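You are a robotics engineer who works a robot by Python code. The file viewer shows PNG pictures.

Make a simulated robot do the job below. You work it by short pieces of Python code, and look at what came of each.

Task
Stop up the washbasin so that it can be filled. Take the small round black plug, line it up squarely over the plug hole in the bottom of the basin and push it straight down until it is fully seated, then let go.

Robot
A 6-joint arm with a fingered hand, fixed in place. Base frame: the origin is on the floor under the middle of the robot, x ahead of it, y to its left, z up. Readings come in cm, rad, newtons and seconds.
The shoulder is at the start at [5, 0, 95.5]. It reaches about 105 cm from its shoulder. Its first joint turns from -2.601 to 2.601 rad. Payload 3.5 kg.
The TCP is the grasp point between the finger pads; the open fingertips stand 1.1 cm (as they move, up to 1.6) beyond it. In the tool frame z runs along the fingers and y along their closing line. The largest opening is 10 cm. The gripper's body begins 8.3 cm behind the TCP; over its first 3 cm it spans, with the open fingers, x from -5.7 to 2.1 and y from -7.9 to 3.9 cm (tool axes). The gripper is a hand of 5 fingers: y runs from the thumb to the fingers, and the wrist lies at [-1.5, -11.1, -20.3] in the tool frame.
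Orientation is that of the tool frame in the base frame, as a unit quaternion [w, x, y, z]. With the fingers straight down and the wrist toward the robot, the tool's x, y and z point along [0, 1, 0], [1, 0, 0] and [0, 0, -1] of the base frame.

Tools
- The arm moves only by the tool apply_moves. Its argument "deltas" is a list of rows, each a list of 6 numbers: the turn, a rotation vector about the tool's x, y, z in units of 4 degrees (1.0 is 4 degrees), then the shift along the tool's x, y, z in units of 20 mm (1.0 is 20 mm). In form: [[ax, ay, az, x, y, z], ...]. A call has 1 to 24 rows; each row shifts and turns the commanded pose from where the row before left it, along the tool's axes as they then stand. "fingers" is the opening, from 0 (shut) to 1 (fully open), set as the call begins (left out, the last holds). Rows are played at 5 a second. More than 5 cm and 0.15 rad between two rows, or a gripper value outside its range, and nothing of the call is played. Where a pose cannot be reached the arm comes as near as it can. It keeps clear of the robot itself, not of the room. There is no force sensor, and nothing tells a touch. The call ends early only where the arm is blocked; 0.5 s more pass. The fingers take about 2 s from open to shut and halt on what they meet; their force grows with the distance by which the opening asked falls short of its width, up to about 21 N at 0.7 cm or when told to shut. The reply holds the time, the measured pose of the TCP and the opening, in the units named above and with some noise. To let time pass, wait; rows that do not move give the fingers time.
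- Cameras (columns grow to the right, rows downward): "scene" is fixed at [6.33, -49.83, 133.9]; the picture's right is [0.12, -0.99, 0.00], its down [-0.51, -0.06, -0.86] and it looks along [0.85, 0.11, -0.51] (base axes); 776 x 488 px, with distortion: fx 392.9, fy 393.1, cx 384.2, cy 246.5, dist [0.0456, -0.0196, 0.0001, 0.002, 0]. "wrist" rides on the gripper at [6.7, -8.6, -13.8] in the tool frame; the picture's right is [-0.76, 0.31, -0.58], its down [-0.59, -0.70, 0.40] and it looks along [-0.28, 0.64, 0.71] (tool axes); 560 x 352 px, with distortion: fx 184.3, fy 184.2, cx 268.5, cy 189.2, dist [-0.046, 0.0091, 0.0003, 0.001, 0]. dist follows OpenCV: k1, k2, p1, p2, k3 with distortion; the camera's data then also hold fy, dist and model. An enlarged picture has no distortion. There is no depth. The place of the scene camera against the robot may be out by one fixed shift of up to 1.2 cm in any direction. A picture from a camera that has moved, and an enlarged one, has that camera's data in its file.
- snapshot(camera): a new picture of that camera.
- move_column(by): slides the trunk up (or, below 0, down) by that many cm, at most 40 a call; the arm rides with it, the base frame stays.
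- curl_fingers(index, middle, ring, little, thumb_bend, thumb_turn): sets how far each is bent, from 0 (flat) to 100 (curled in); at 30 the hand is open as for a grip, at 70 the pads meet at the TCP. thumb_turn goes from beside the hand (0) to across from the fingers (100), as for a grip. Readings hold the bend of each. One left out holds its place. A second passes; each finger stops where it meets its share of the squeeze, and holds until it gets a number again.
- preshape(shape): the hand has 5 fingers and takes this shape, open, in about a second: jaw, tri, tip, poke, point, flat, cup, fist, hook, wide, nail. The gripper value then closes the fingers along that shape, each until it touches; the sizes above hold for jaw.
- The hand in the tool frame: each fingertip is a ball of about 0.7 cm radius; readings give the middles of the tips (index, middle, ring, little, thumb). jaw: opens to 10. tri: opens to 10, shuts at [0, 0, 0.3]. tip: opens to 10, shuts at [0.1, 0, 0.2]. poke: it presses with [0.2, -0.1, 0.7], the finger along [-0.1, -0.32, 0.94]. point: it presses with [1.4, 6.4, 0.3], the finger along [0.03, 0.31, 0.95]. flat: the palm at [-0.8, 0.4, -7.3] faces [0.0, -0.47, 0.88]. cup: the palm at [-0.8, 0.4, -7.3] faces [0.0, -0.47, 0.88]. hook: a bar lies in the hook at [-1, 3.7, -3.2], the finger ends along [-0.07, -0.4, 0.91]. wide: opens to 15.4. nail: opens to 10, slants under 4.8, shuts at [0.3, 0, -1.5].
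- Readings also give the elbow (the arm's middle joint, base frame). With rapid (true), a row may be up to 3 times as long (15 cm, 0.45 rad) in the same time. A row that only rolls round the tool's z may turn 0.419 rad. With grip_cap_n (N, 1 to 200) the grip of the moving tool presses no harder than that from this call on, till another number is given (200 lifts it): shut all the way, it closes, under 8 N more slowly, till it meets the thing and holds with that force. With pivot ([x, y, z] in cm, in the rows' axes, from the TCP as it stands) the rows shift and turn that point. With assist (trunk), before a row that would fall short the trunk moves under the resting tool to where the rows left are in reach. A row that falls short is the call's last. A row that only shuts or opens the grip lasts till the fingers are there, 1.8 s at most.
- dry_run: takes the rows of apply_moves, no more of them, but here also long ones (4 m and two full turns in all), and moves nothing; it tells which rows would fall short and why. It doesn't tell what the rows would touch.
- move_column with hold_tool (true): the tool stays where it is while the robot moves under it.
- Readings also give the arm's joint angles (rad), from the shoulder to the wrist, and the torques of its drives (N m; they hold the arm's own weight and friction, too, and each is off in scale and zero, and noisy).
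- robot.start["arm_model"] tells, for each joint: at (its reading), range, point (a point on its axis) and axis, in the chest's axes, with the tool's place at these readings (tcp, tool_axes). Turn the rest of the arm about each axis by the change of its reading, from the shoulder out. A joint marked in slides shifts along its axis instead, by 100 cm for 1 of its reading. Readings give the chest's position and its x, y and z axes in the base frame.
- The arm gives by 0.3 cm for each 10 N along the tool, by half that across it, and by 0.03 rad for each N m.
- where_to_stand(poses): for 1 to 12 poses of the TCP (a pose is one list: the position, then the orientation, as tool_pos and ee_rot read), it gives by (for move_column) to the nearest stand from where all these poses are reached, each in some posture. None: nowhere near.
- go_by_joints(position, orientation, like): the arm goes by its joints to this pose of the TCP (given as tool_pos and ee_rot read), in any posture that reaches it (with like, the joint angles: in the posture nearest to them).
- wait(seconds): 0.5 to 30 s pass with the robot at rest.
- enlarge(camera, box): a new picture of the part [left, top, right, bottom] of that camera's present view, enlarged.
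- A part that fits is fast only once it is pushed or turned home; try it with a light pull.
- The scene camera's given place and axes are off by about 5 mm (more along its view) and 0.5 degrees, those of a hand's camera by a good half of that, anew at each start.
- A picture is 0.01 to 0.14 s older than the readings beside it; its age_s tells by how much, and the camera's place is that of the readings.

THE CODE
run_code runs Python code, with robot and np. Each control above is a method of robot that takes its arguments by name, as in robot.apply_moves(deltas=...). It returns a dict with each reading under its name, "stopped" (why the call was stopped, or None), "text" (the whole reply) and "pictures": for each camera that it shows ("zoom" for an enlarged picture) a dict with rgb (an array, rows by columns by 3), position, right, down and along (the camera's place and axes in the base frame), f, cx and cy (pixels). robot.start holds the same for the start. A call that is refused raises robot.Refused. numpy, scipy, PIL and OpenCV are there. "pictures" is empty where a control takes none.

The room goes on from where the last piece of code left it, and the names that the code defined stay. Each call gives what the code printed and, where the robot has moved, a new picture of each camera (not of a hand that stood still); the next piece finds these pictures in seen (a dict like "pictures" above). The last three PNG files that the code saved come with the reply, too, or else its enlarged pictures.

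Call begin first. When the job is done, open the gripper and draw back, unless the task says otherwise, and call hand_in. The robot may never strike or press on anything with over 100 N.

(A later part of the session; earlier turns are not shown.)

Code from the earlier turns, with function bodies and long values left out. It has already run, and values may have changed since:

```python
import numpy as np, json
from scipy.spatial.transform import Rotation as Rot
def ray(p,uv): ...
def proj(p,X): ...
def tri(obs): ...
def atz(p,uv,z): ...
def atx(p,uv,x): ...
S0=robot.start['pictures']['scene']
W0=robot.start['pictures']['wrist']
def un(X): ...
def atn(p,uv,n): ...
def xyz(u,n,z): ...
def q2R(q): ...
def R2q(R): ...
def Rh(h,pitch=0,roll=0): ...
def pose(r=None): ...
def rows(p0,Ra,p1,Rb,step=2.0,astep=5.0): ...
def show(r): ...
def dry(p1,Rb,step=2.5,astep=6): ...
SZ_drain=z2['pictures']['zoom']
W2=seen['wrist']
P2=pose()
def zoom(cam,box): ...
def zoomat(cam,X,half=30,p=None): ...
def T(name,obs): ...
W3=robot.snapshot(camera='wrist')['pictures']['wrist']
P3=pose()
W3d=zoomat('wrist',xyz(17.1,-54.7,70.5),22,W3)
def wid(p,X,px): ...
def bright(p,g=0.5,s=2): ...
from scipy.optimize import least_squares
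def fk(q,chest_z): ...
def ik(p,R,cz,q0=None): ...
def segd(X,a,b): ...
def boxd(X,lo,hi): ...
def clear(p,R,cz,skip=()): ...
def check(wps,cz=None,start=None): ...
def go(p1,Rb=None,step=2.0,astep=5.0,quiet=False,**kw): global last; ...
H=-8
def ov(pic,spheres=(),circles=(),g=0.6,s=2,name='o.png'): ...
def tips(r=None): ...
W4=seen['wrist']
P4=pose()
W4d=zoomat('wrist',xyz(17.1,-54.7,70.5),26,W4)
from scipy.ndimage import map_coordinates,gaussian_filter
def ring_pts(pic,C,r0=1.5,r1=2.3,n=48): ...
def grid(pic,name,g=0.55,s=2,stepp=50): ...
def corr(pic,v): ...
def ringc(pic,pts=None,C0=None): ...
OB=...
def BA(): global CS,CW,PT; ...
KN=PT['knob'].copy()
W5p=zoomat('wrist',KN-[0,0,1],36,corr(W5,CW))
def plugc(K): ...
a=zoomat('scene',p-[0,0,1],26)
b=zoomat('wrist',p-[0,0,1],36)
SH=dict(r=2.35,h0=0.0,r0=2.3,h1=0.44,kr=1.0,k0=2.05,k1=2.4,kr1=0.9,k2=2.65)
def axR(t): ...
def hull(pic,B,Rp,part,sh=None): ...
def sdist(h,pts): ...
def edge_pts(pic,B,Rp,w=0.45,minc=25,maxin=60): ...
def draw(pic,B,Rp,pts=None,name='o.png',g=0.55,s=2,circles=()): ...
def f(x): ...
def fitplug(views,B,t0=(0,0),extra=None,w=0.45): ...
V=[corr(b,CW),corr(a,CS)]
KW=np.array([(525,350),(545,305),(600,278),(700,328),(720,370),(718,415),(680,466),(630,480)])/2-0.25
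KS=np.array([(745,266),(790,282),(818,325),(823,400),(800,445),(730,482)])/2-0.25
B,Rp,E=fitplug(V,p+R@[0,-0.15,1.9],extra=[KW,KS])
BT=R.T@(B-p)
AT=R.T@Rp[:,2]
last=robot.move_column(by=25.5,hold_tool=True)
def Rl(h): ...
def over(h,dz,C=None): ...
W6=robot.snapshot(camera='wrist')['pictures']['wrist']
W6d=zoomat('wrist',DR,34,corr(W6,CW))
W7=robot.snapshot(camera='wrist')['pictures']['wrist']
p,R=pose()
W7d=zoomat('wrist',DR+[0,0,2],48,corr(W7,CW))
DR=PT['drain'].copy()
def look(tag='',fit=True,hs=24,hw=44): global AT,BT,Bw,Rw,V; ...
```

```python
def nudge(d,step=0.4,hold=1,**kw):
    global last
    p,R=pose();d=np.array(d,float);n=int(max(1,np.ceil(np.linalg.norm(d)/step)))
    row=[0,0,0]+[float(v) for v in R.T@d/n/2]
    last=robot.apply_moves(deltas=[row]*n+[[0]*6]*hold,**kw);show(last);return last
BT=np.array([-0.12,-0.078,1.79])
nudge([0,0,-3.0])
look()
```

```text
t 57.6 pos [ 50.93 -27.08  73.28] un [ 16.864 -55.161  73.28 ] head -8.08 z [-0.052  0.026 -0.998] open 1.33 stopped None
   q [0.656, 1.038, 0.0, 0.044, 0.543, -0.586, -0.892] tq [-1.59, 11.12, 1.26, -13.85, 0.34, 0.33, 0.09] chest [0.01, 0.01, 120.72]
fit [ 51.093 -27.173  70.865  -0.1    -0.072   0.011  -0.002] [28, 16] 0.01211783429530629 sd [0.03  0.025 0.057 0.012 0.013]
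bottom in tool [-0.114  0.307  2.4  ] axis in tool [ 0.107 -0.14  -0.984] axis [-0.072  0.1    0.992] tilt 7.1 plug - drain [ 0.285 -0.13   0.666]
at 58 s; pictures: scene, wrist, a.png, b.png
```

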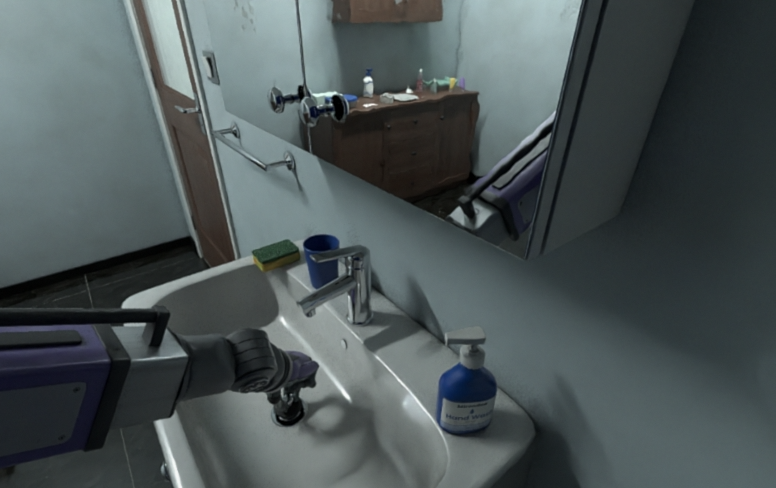

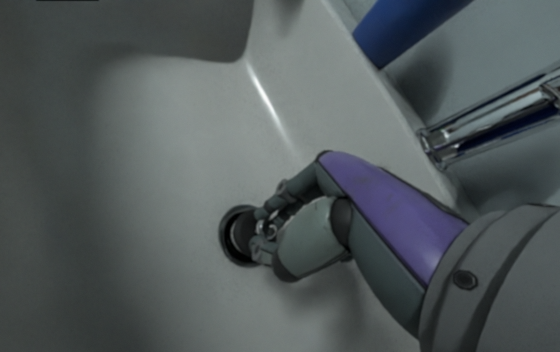

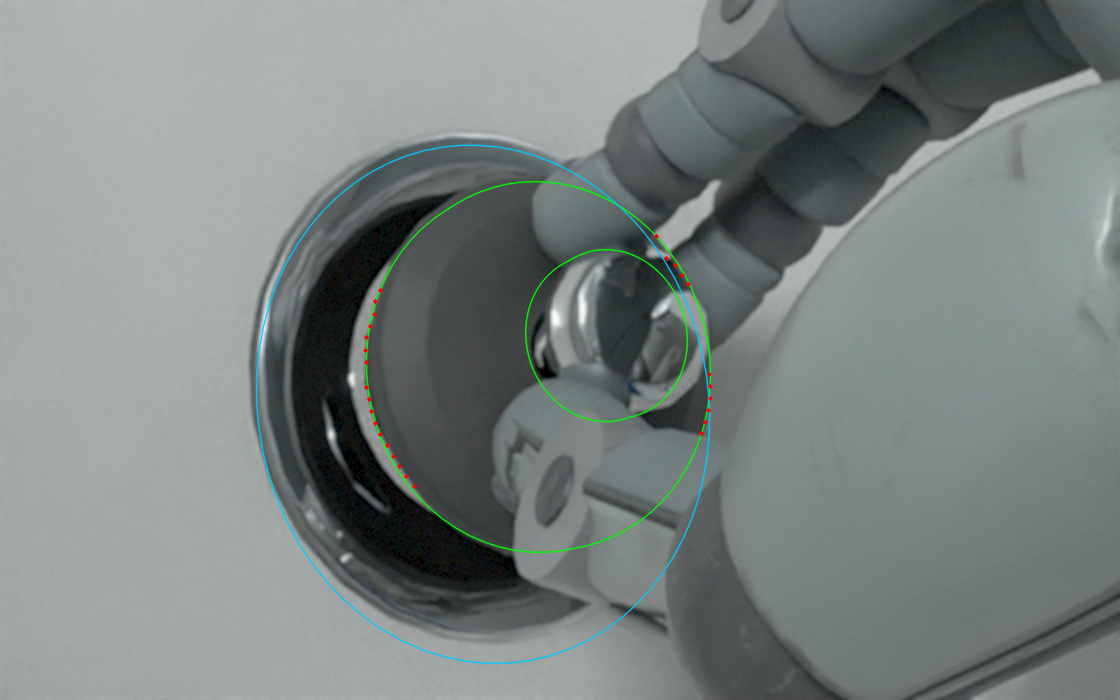

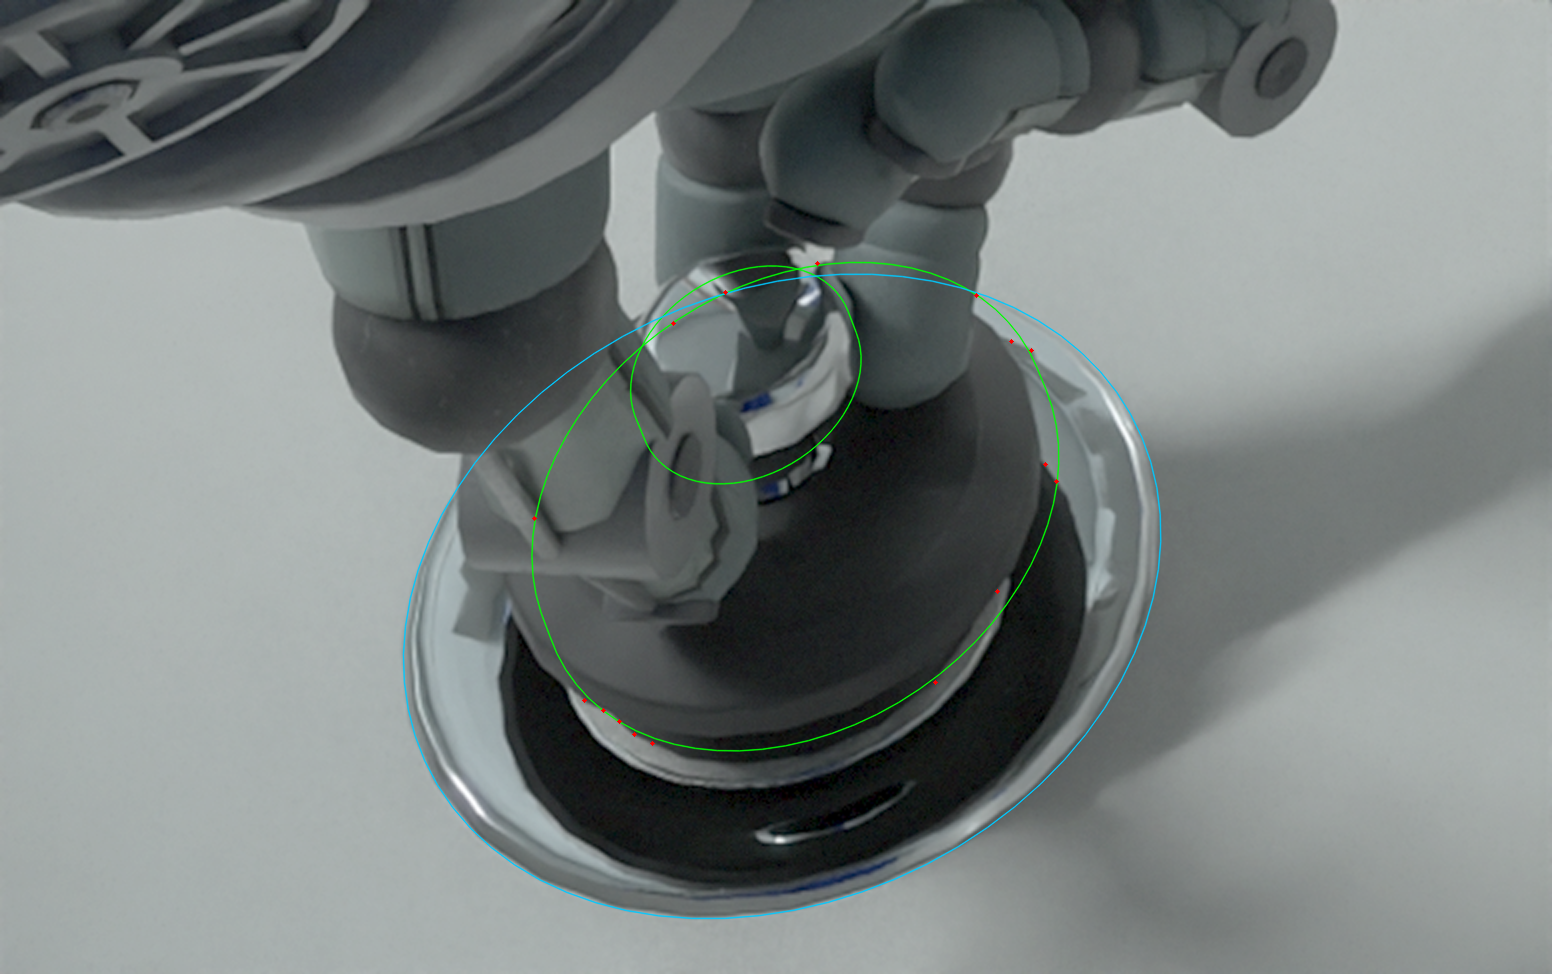

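```python
def flange_pts(pic,C,n=72,r0=3.0,r1=3.9):
    g=gaussian_filter(pic['rgb'].astype(float).mean(2),0.8);out=[]
    for t in np.linspace(0,2*np.pi,n,endpoint=False):
        rr=np.linspace(r0,r1,150);uv=proj(pic,np.array(C)+np.outer(rr,[np.cos(t),np.sin(t),0]))
        if (uv<2).any() or (uv>np.array(g.shape[::-1])-3).any(): continue
        v=map_coordinates(g,[uv[:,1],uv[:,0]],order=1);bg=np.median(v[-25:])
        if v[-25:].std()>2.5: continue
        j=np.nonzero(np.abs(v-bg)>12)[0]
        if len(j): out.append(uv[j[-1]])
    return np.array(out)
def flange_fit(pic,C,z):
    pts=flange_pts(pic,C);P=np.array([atz(pic,q,z) for q in pts])
    s=least_squares(lambda v:np.linalg.norm(P[:,:2]-v[:2],axis=1)-v[2],[C[0],C[1],3.38],loss='cauchy',f_scale=0.02)
    return s.x,len(pts),pts[np.abs(s.fun)<0.05]
for nm,pic,c in [('S',SZ_drain,CS),('W3',W3d,CW),('W4',W4d,CW),('W6',W6d,CW),('W7',W7d,CW)]:
    for z in (DR[2],DR[2]-0.15): print(nm,round(z,2),flange_fit(corr(pic,c),DR,z)[:2])
print('DR',DR)
zf=DR[2]-0.15
xw,n,pw=flange_fit(V[0],DR,zf);xs,n2,ps=flange_fit(V[1],DR,zf);print('now wrist',xw,len(pw),'scene',xs,len(ps))
PS=np.array([(975,312),(1010,350),(1033,410),(1041,470),(1033,520),(1010,575),(985,610),(920,672),(860,707),(800,727),(720,740),(660,736),(570,693),(530,640),(508,595)])/2-.25
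p,R=pose();a_=R@AT;Rp=axR([-a_[1],a_[0]]);B=p+R@BT;print('by readings',B-DR)
for dz in (-0.2,0,0.2):
    s=least_squares(lambda v:sdist(hull(V[1],np.r_[v,B[2]+dz],Rp,'disc')[0],PS),B[:2]);print('scene, height',B[2]+dz-DR[2],'plug-drain',s.x-xs[:2],np.abs(s.fun).mean(),'| wrist',B[:2]-flange_fit(V[0],DR,zf-dz)[0][:2],flange_fit(V[0],DR,zf-dz)[0][2])
draw(V[0],B,Rp,pw,'a.png',circles=[(np.r_[xw[:2],zf],xw[2])]);draw(V[1],B,Rp,np.vstack([ps,PS]),'b.png',circles=[(np.r_[xs[:2],zf],xs[2])])
```

```text
S 70.2 (array([ 50.807, -27.045,   3.421]), 72)
S 70.05 (array([ 50.913, -26.991,   3.429]), 72)
W3 70.2 (array([ 50.8  , -27.094,   3.425]), 72)
W3 70.05 (array([ 50.805, -27.119,   3.436]), 72)
W4 70.2 (array([ 50.819, -27.049,   3.423]), 64)
W4 70.05 (array([ 50.863, -27.029,   3.438]), 64)
W6 70.2 (array([ 50.764, -27.068,   3.407]), 72)
W6 70.05 (array([ 50.84 , -27.064,   3.429]), 72)
W7 70.2 (array([ 50.934, -27.024,   3.436]), 55)
W7 70.05 (array([ 50.981, -27.079,   3.461]), 55)
DR [ 50.808 -27.043  70.2  ]
now wrist [ 51.071 -26.992   3.507] 38 scene [ 50.898 -26.973   3.396] 42
by readings [-0.065 -0.097  1.295]
scene, height 1.095345842736421 plug-drain [-0.106 -0.119] 0.856564808826036 | wrist [-0.253 -0.234] 3.4669394590858564
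scene, height 1.295345842736424 plug-drain [-0.243 -0.186] 0.722045361660372 | wrist [-0.328 -0.148] 3.506709874021724
scene, height 1.4953458427364268 plug-drain [-0.379 -0.253] 0.5891433968638295 | wrist [-0.403 -0.062] 3.5464798748794486
at 58 s; pictures: a.png, b.png
```

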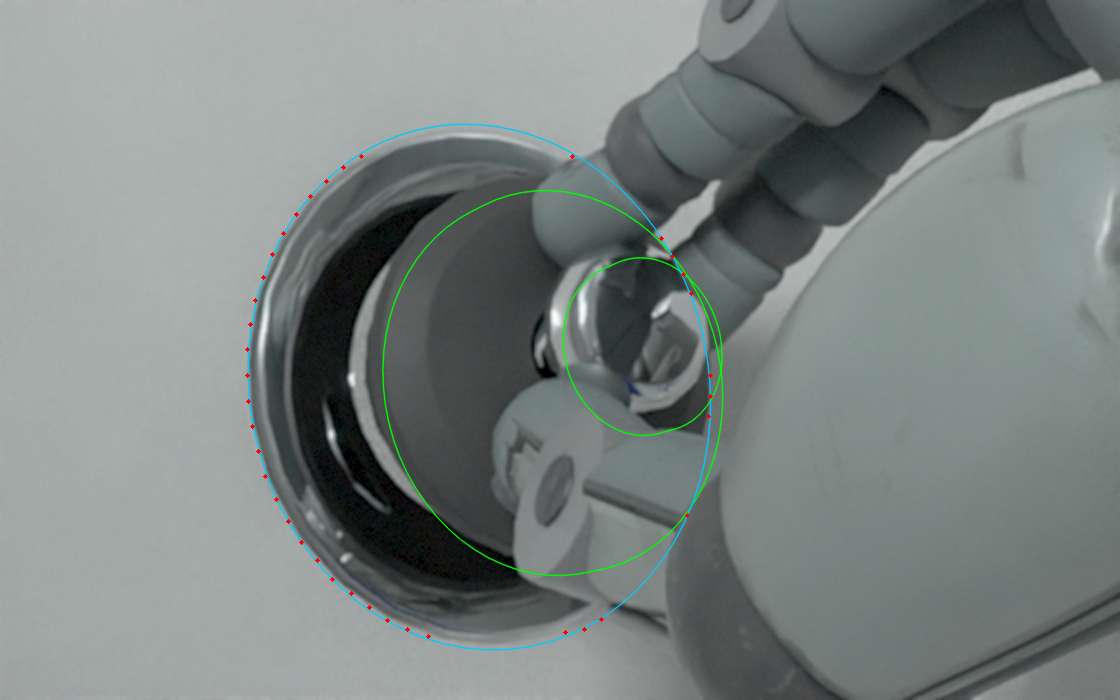

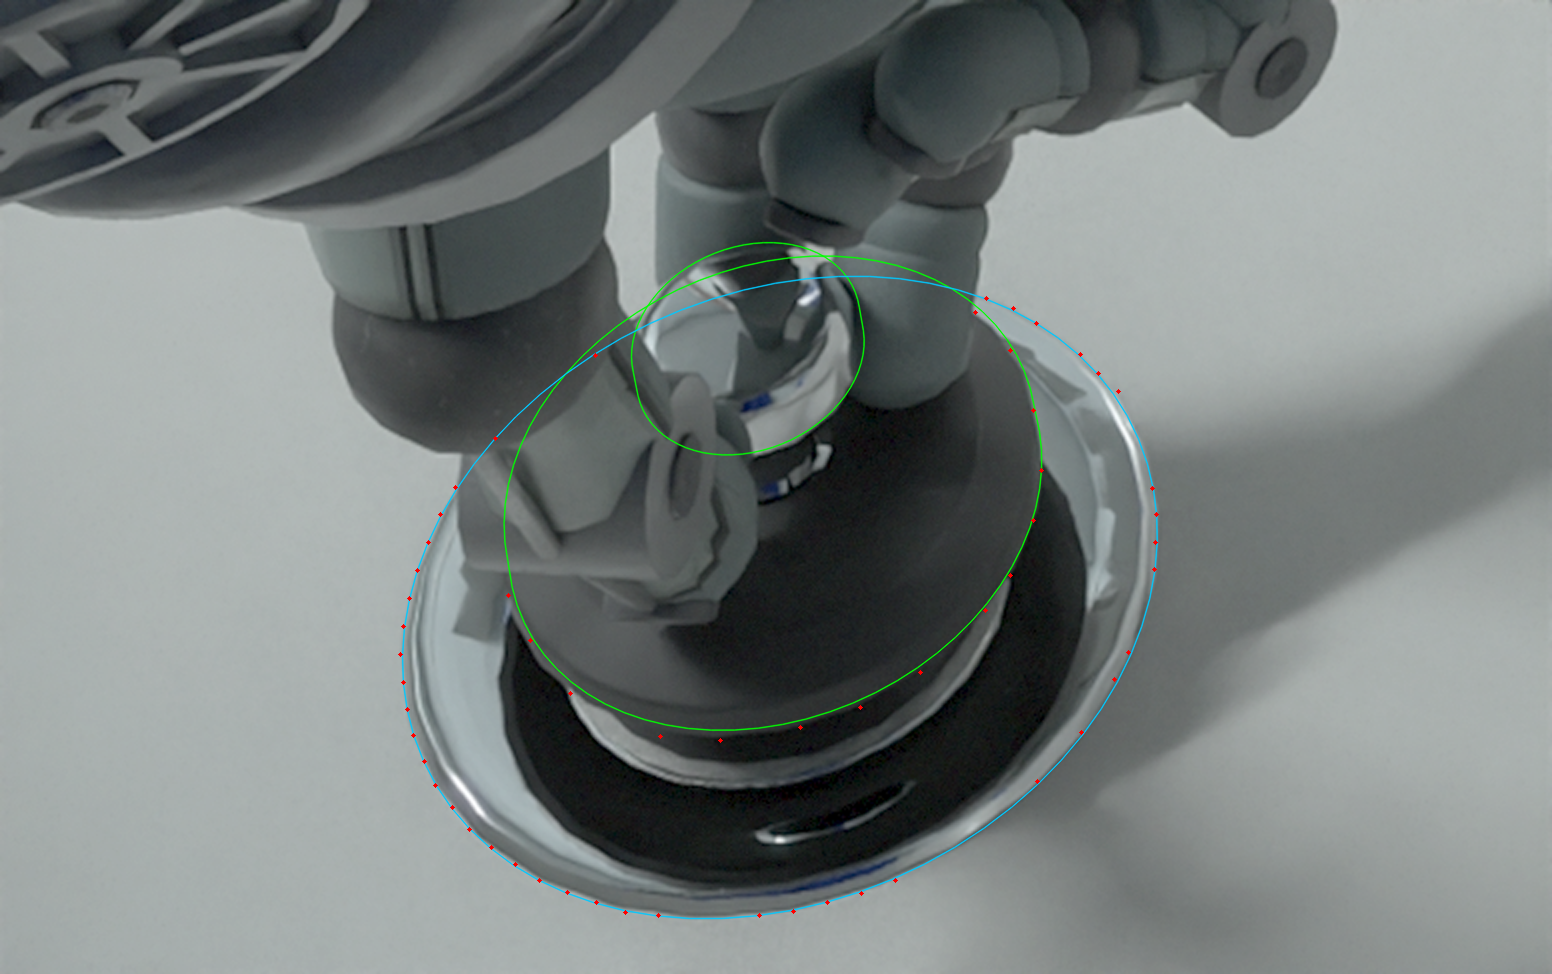

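```python
def camR(pic): return np.stack([pic['right'],pic['down'],pic['along']],1)
p0,R0_=pose(robot.start);MC_R=R0_.T@camR(W0);MC_p=R0_.T@(W0['position']-p0);print(MC_p)
for pic,(pp,RR) in ((W2,P2),(W3,P3),(W4,P4)): print(RR.T@(pic['position']-pp),np.degrees(Rot.from_matrix(MC_R.T@RR.T@camR(pic)).as_rotvec()))
p,R=pose()
raw=corr(V[0],np.r_[-CW[:3],-CW[3:]])
print('now',R.T@(raw['position']-p),np.degrees(Rot.from_matrix(MC_R.T@R.T@camR(raw)).as_rotvec()))
sn=robot.snapshot(camera='wrist');print(sn['text']);print(last['text'])
print(sn['pictures']['wrist']['position'],raw['position'],seen['wrist']['position'],last['pictures'].keys())
last=robot.wait(seconds=0.5);show(last)
```

```text
[  6.479  -8.591 -13.733]
[  6.562  -8.561 -13.608] [ 0.259 -0.067  0.091]
[  6.47   -8.363 -13.71 ] [ 0.249 -0.066  0.06 ]
[  6.615  -8.667 -13.648] [ 0.096 -0.04   0.185]
now [  6.747  -8.613 -13.633] [ 0.119 -0.058  0.268]
taken
t: 57.6
tool_pos: [50.93, -27.08, 73.28]
ee_rot: [-0.027, 0.755, 0.655, -0.011]
opening: 1.33
shape: tri
bend: [67.0, 67.0, 100.0, 100.0, 63.0, 100.0]
fingertips: [[0.76, 1.2, 0.21], [-0.9, 1.07, 0.36], [-2.27, -1.94, -5.51], [-3.11, -1.68, -6.32], [0.02, -1.67, 0.21]]
joint angles: [0.656, 1.038, 0.0, 0.044, 0.543, -0.586, -0.892]
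joint torques: [-1.59, 11.12, 1.26, -13.85, 0.34, 0.33, 0.09]
elbow: [34.0, -22.43, 99.35]
joints allow a turn about the tool's z of: [0.175, -2.618]
trunk travel left (down, up): [-70.5, 0.5]
chest position: [0.01, 0.01, 120.72]
chest axes: [[1.0, 0.0, -0.0003], [0.0, 1.0, 0.0], [0.0003, 0.0, 1.0]]
[ 44.08 -19.55  87.49] [ 44.08  -19.552  87.492] [ 44.08 -19.55  87.49] dict_keys([])
t 58.1 pos [ 50.91 -27.08  73.28] un [ 16.85  -55.147  73.28 ] head -8.08 z [-0.052  0.026 -0.998] open 1.33 stopped None
   q [0.656, 1.038, 0.0, 0.044, 0.543, -0.586, -0.892] tq [-0.45, 12.16, 0.8, -13.02, 0.49, 0.35, 0.18] chest [0.01, 0.01, 120.72]
at 58 s; pictures: scene, wrist
```

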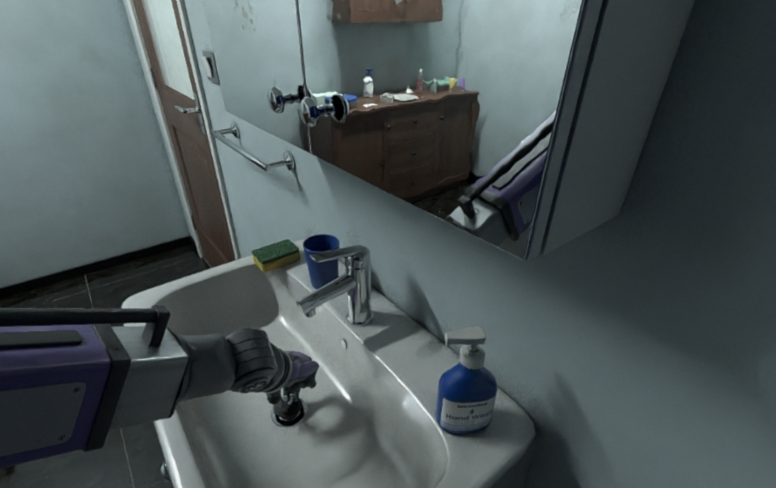

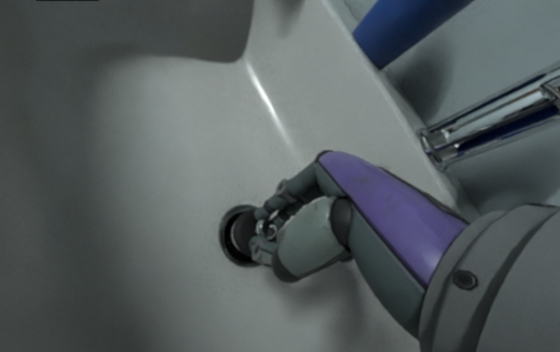

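```python
V1=[corr(b,CW),corr(a,CS)]
B1,Rp1,E1=fitplug(V1,np.array([47.629,-39.544,86.811]),t0=(-0.035,-0.057),extra=[KW,KS],w=0.25)
BC=camR(V1[0]).T@(B1-V1[0]['position']);AC=camR(V1[0]).T@Rp1[:,2]
def inhand(pic):
    B=pic['position']+camR(pic)@BC;a_=camR(pic)@AC;return B,axR([-a_[1],a_[0]])
def flange3(pic,C0):
    pts=flange_pts(pic,C0)
    def f(v):
        P=np.array([atz(pic,q,v[2]) for q in pts]);return np.r_[(np.linalg.norm(P[:,:2]-v[:2],axis=1)-3.42)/0.02,(v[2]-DR[2])/0.15]
    s=least_squares(f,C0,loss='cauchy');return s.x,pts[np.abs(s.fun[:-1])<3]
C,pw=flange3(V[0],DR+[0.15,0,0]);B,Rp=inhand(V[0]);print('wrist: plug-drain',B-C,'drain',C,len(pw),'axis',Rp[:,2])
for dz in (-0.15,0,0.15):
    hh=(B-C)[2]+dz
    s=least_squares(lambda v:sdist(hull(V[1],np.r_[v,DR[2]+hh],Rp,'disc')[0],PS),B[:2])
    xw=flange_fit(V[0],C,B[2]-hh)[0]
    print('height',round(hh,2),'scene',s.x-DR[:2],'wrist',B[:2]-xw[:2],xw[2])
draw(V[0],B,Rp,pw,'a.png',circles=[(C,3.42)])
```

```text
fit [ 47.612 -39.528  86.845  -0.036  -0.058  -0.011   0.001] [56, 64] 0.0066150469597481346 sd [0.016 0.014 0.032 0.005 0.007]
wrist: plug-drain [-0.052 -0.093  0.908] drain [ 50.912 -26.809  70.475] 45 axis [-0.004  0.003  1.   ]
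height 0.76 scene [0.217 0.065] wrist [-0.002 -0.164] 3.3884127528432093
height 0.91 scene [0.114 0.014] wrist [-0.058 -0.1  ] 3.4182001268121427
height 1.06 scene [ 0.012 -0.036] wrist [-0.114 -0.036] 3.4479944930983386
at 58 s; pictures: a.png
```

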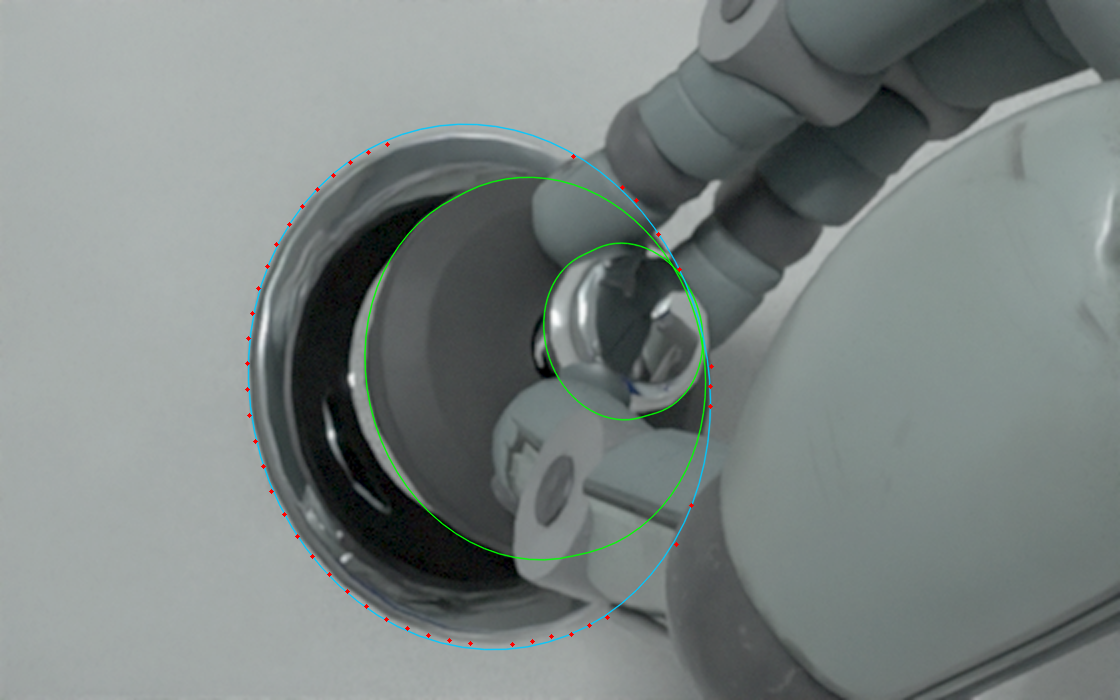

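```python
def tq(n=3):
    global last
    T_=[]
    for i in range(n): last=robot.wait(seconds=0.5);T_.append(last['joint torques'])
    return np.mean(T_,0)
def down(dz,dxy=(0,0),n=2):
    global last
    p,R=pose();row=[0,0,0]+[float(v) for v in R.T@np.array([dxy[0],dxy[1],-dz])/2/2]
    last=robot.apply_moves(deltas=[row]*2);t=tq(n)
    print(np.array(last['tool_pos']),'tq',t,'open',last['opening'],np.array(last['fingertips'])[[0,1,4]].ravel(),last['stopped'])
    return t
print(tq())
down(0.3,(0.08,0.04))
for i in range(3): down(0.25)
def look2(hs=22,hw=42):
    global V
    a=zoomat('scene',DR+[0,0,0.7],hs,corr(S0,CS));p,R=pose();b=zoomat('wrist',p+R@BT,hw)
    V=[corr(b,CW),corr(a,CS)];B,Rp=inhand(V[0]);C,pw=flange3(V[0],DR+[0.1,0.1,0.1]);print('wrist: plug-drain',B-C,len(pw))
    draw(V[0],B,Rp,pw,'a.png');draw(V[1],None,Rp,None,'b.png',circles=[(DR,2.37)])
look2()
```

```text
[ -1.127  12.007   1.147 -13.4     0.39    0.343   0.12 ]
[ 50.94 -27.11  72.86] tq [ -0.975  12.345   1.265 -13.485   0.36    0.325   0.135] open 1.2 [ 0.76  1.2   0.21 -0.9   1.07  0.36 -0.01 -1.56  0.29] None
[ 50.96 -27.19  72.76] tq [ -1.03   12.365   1.17  -13.025   0.345   0.34    0.135] open 1.2 [ 0.76  1.2   0.21 -0.9   1.07  0.36 -0.01 -1.56  0.29] None
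[ 50.96 -27.18  72.48] tq [ -0.63   12.25    1.515 -13.38    0.345   0.41    0.075] open 1.2 [ 0.76  1.2   0.21 -0.9   1.07  0.36 -0.01 -1.56  0.29] None
[ 51.09 -27.09  72.2 ] tq [ -0.75   12.12    1.03  -13.91    0.365   0.315   0.07 ] open 1.2 [ 0.76  1.2   0.21 -0.9   1.07  0.36 -0.01 -1.56  0.29] None
wrist: plug-drain [-0.071 -0.063  0.208] 35
at 67 s; pictures: scene, wrist, a.png, b.png
```

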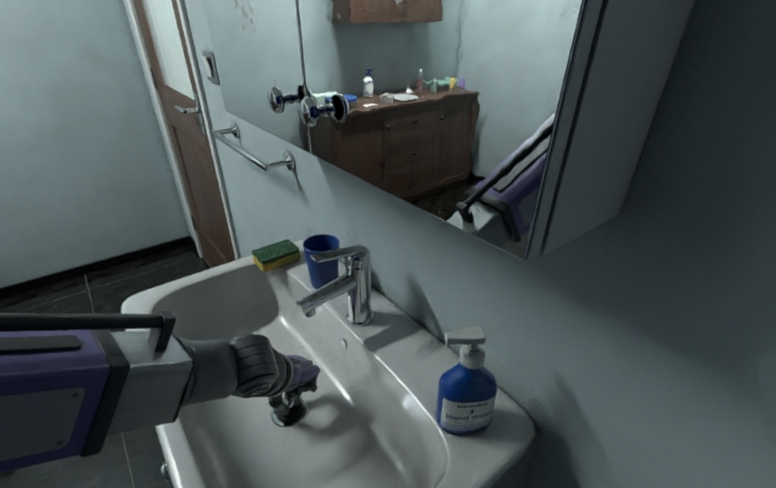

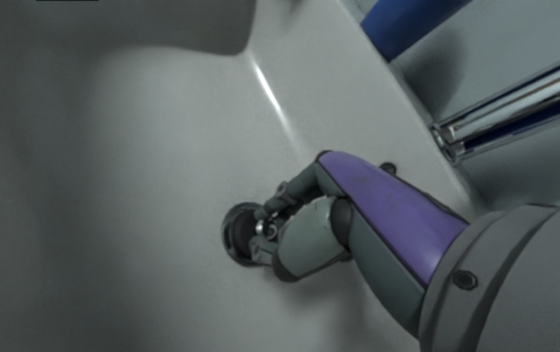

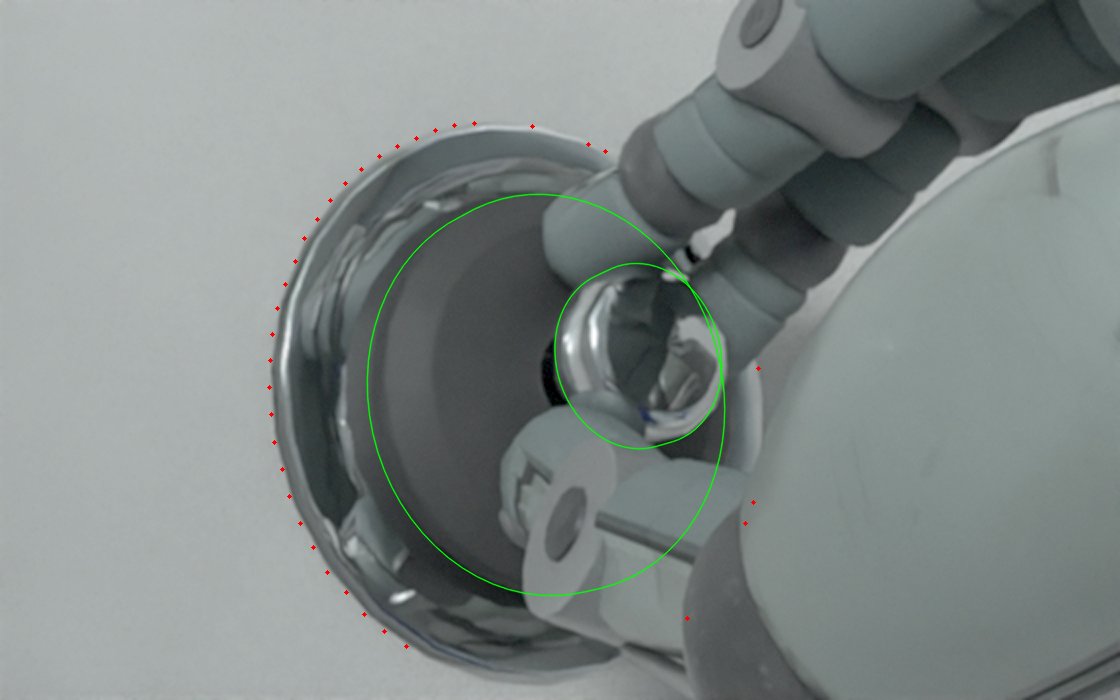

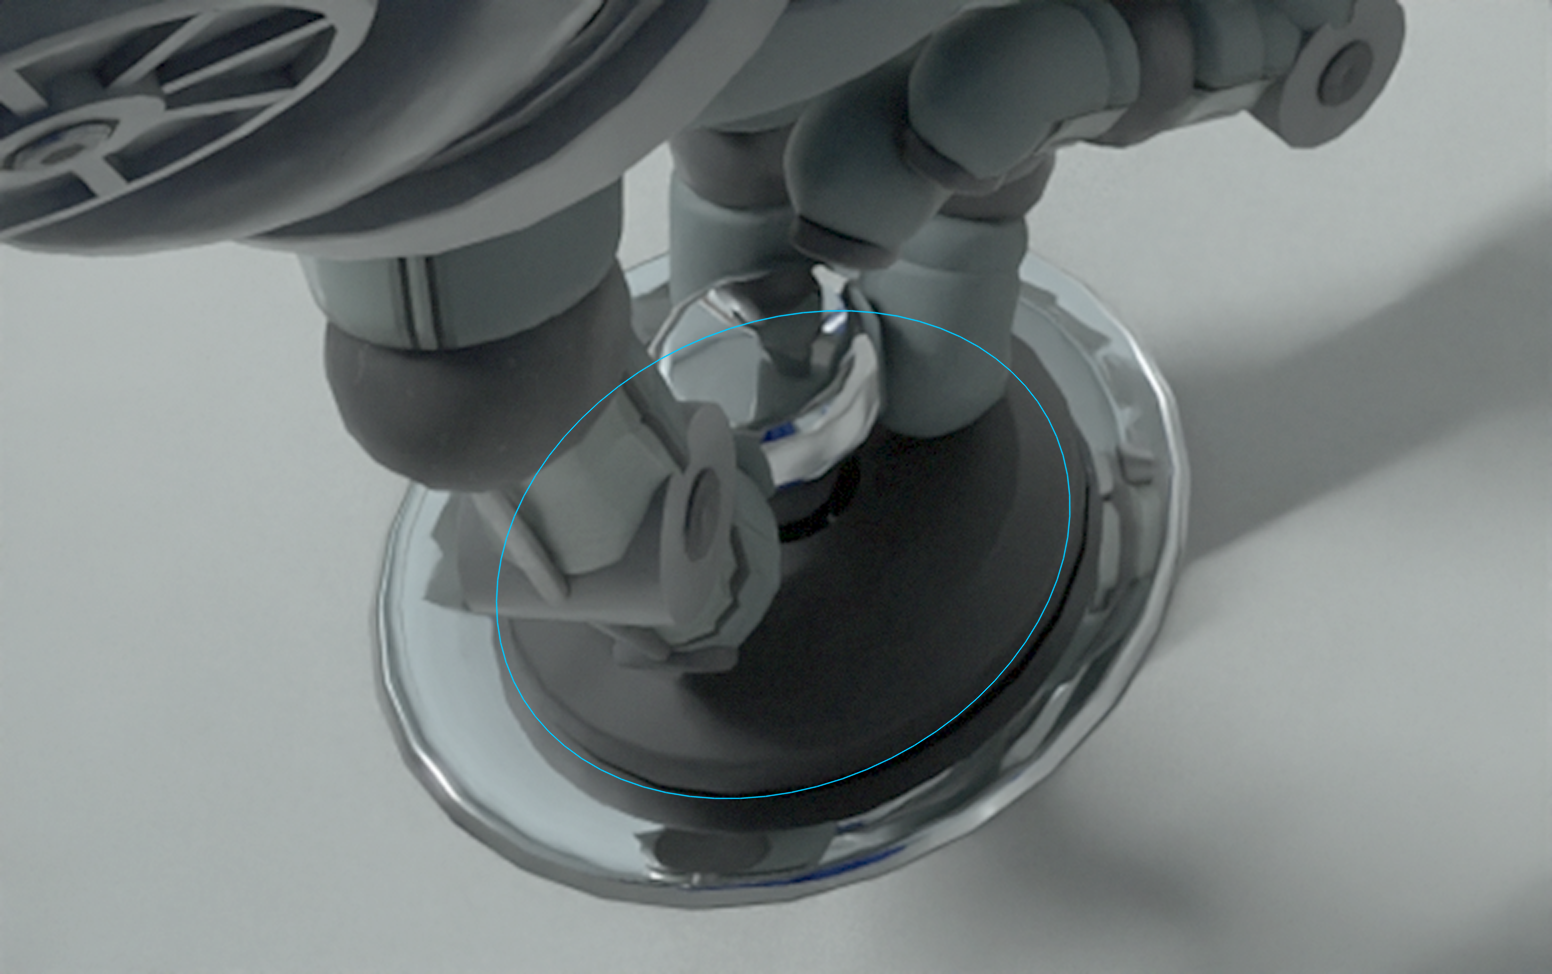

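```python
t0=down(0.0,(0.03,0.1),n=3)
for i in range(4):
    t=down(0.2)
    if t0[1]-t[1]>3.5: break
look2()
```

```text
[ 51.07 -27.06  72.18] tq [ -0.537  12.033   1.2   -13.277   0.337   0.33    0.17 ] open 1.38 [ 0.76  1.2   0.21 -0.78  1.17  0.37 -0.01 -1.56  0.29] None
[ 51.07 -26.96  72.06] tq [ -0.045  10.665   1.165 -11.335   0.18    0.43    0.075] open 1.24 [ 0.73  1.14  0.27 -0.92  1.03  0.39  0.   -1.51  0.24] None
[ 51.09 -26.99  72.04] tq [-0.035  9.81   1.355 -9.375 -0.165  0.545  0.055] open 1.25 [ 0.73  1.14  0.27 -0.92  1.03  0.39 -0.01 -1.57  0.18] None
[ 51.13 -27.07  72.04] tq [-0.385  7.865  1.44  -8.6   -0.15   0.1    0.155] open 1.24 [ 0.75  1.16  0.29 -0.81  1.03  0.33  0.02 -1.68  0.3 ] None
wrist: plug-drain [0.011 0.087 0.151] 37
at 73 s; pictures: scene, wrist, a.png, b.png
```

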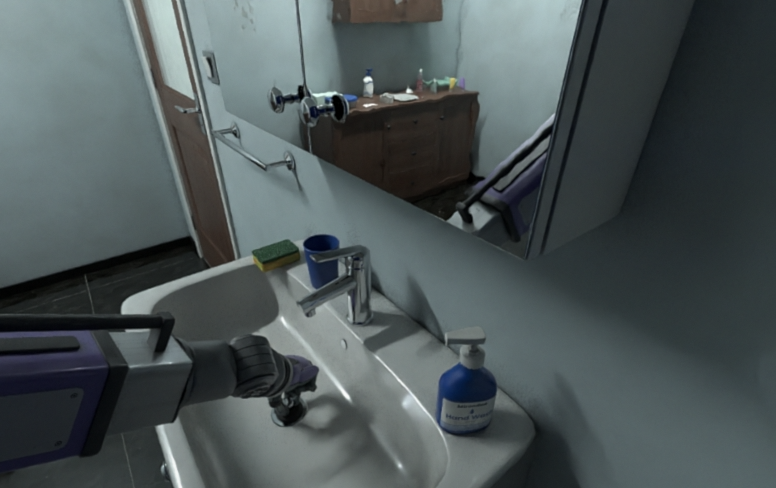

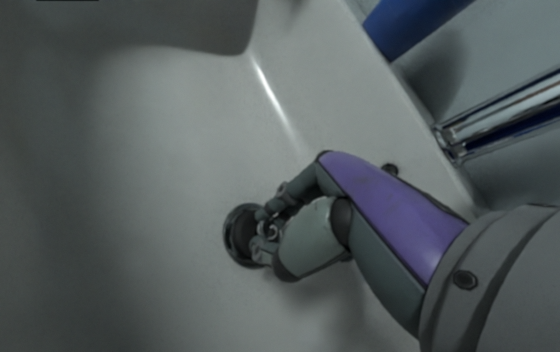

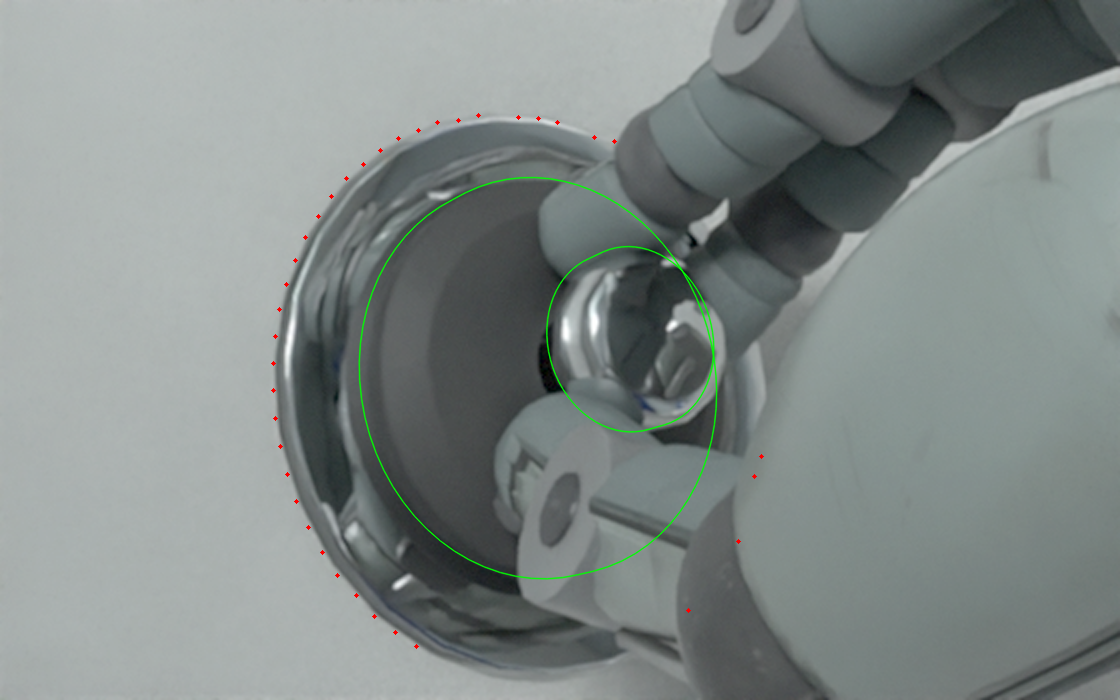

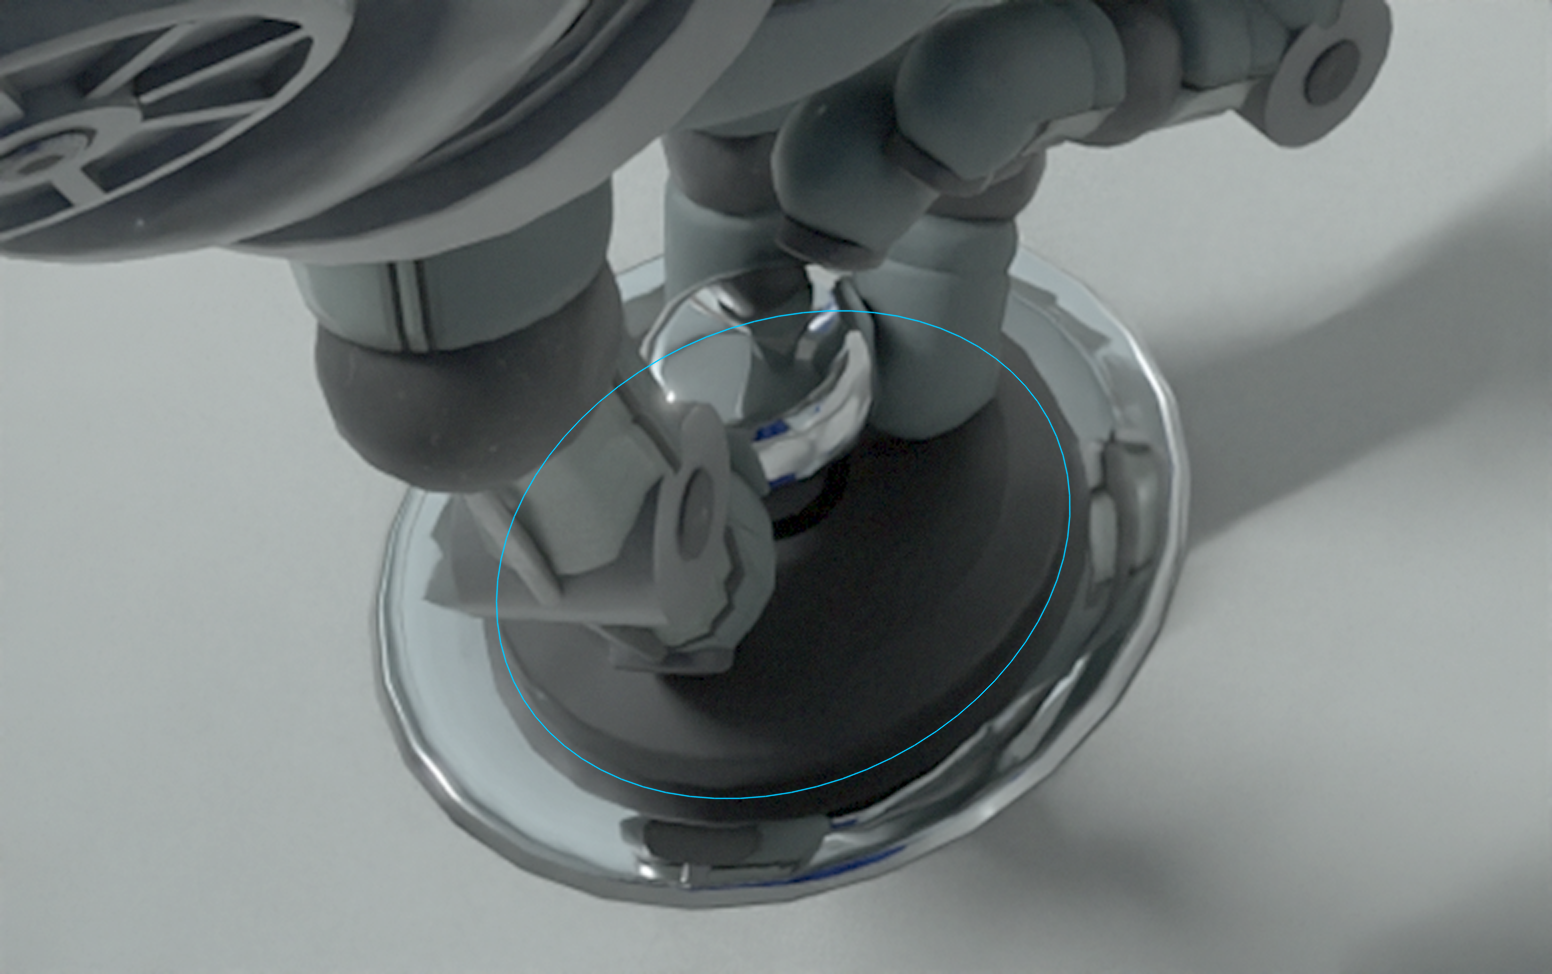

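```python
for i in range(5):
    t=down(0.22)
    print('  ~N',(t0[1]-t[1])/0.53,(t[3]-t0[3])/0.52)
    if (t0[1]-t[1])/0.53>24: break
look2()
```

```text
[ 51.17 -27.06  71.92] tq [ 0.165  4.31   1.06  -6.59  -0.635 -0.28   0.065] open 1.3 [ 0.75  1.16  0.29 -0.85  1.06  0.27  0.02 -1.68  0.3 ] None
  ~N 14.572327044025151 12.858974358974356
[ 51.18 -27.1   71.9 ] tq [-0.745  1.955  1.365 -5.875 -0.825 -1.175  0.095] open 1.45 [ 0.83  1.07  0.29 -0.75  0.85  0.25  0.09 -1.6   0.27] None
  ~N 19.015723270440247 14.233974358974356
[ 51.22 -27.1   71.87] tq [-0.965 -1.145  0.94  -3.79  -0.99  -1.695  0.145] open 1.49 [ 0.79  1.03  0.25 -0.82  0.95  0.19  0.09 -1.6   0.27] None
  ~N 24.86477987421383 18.243589743589737
wrist: plug-drain [ 0.056 -0.019  0.109] 38
at 78 s; pictures: scene, wrist, a.png, b.png
```

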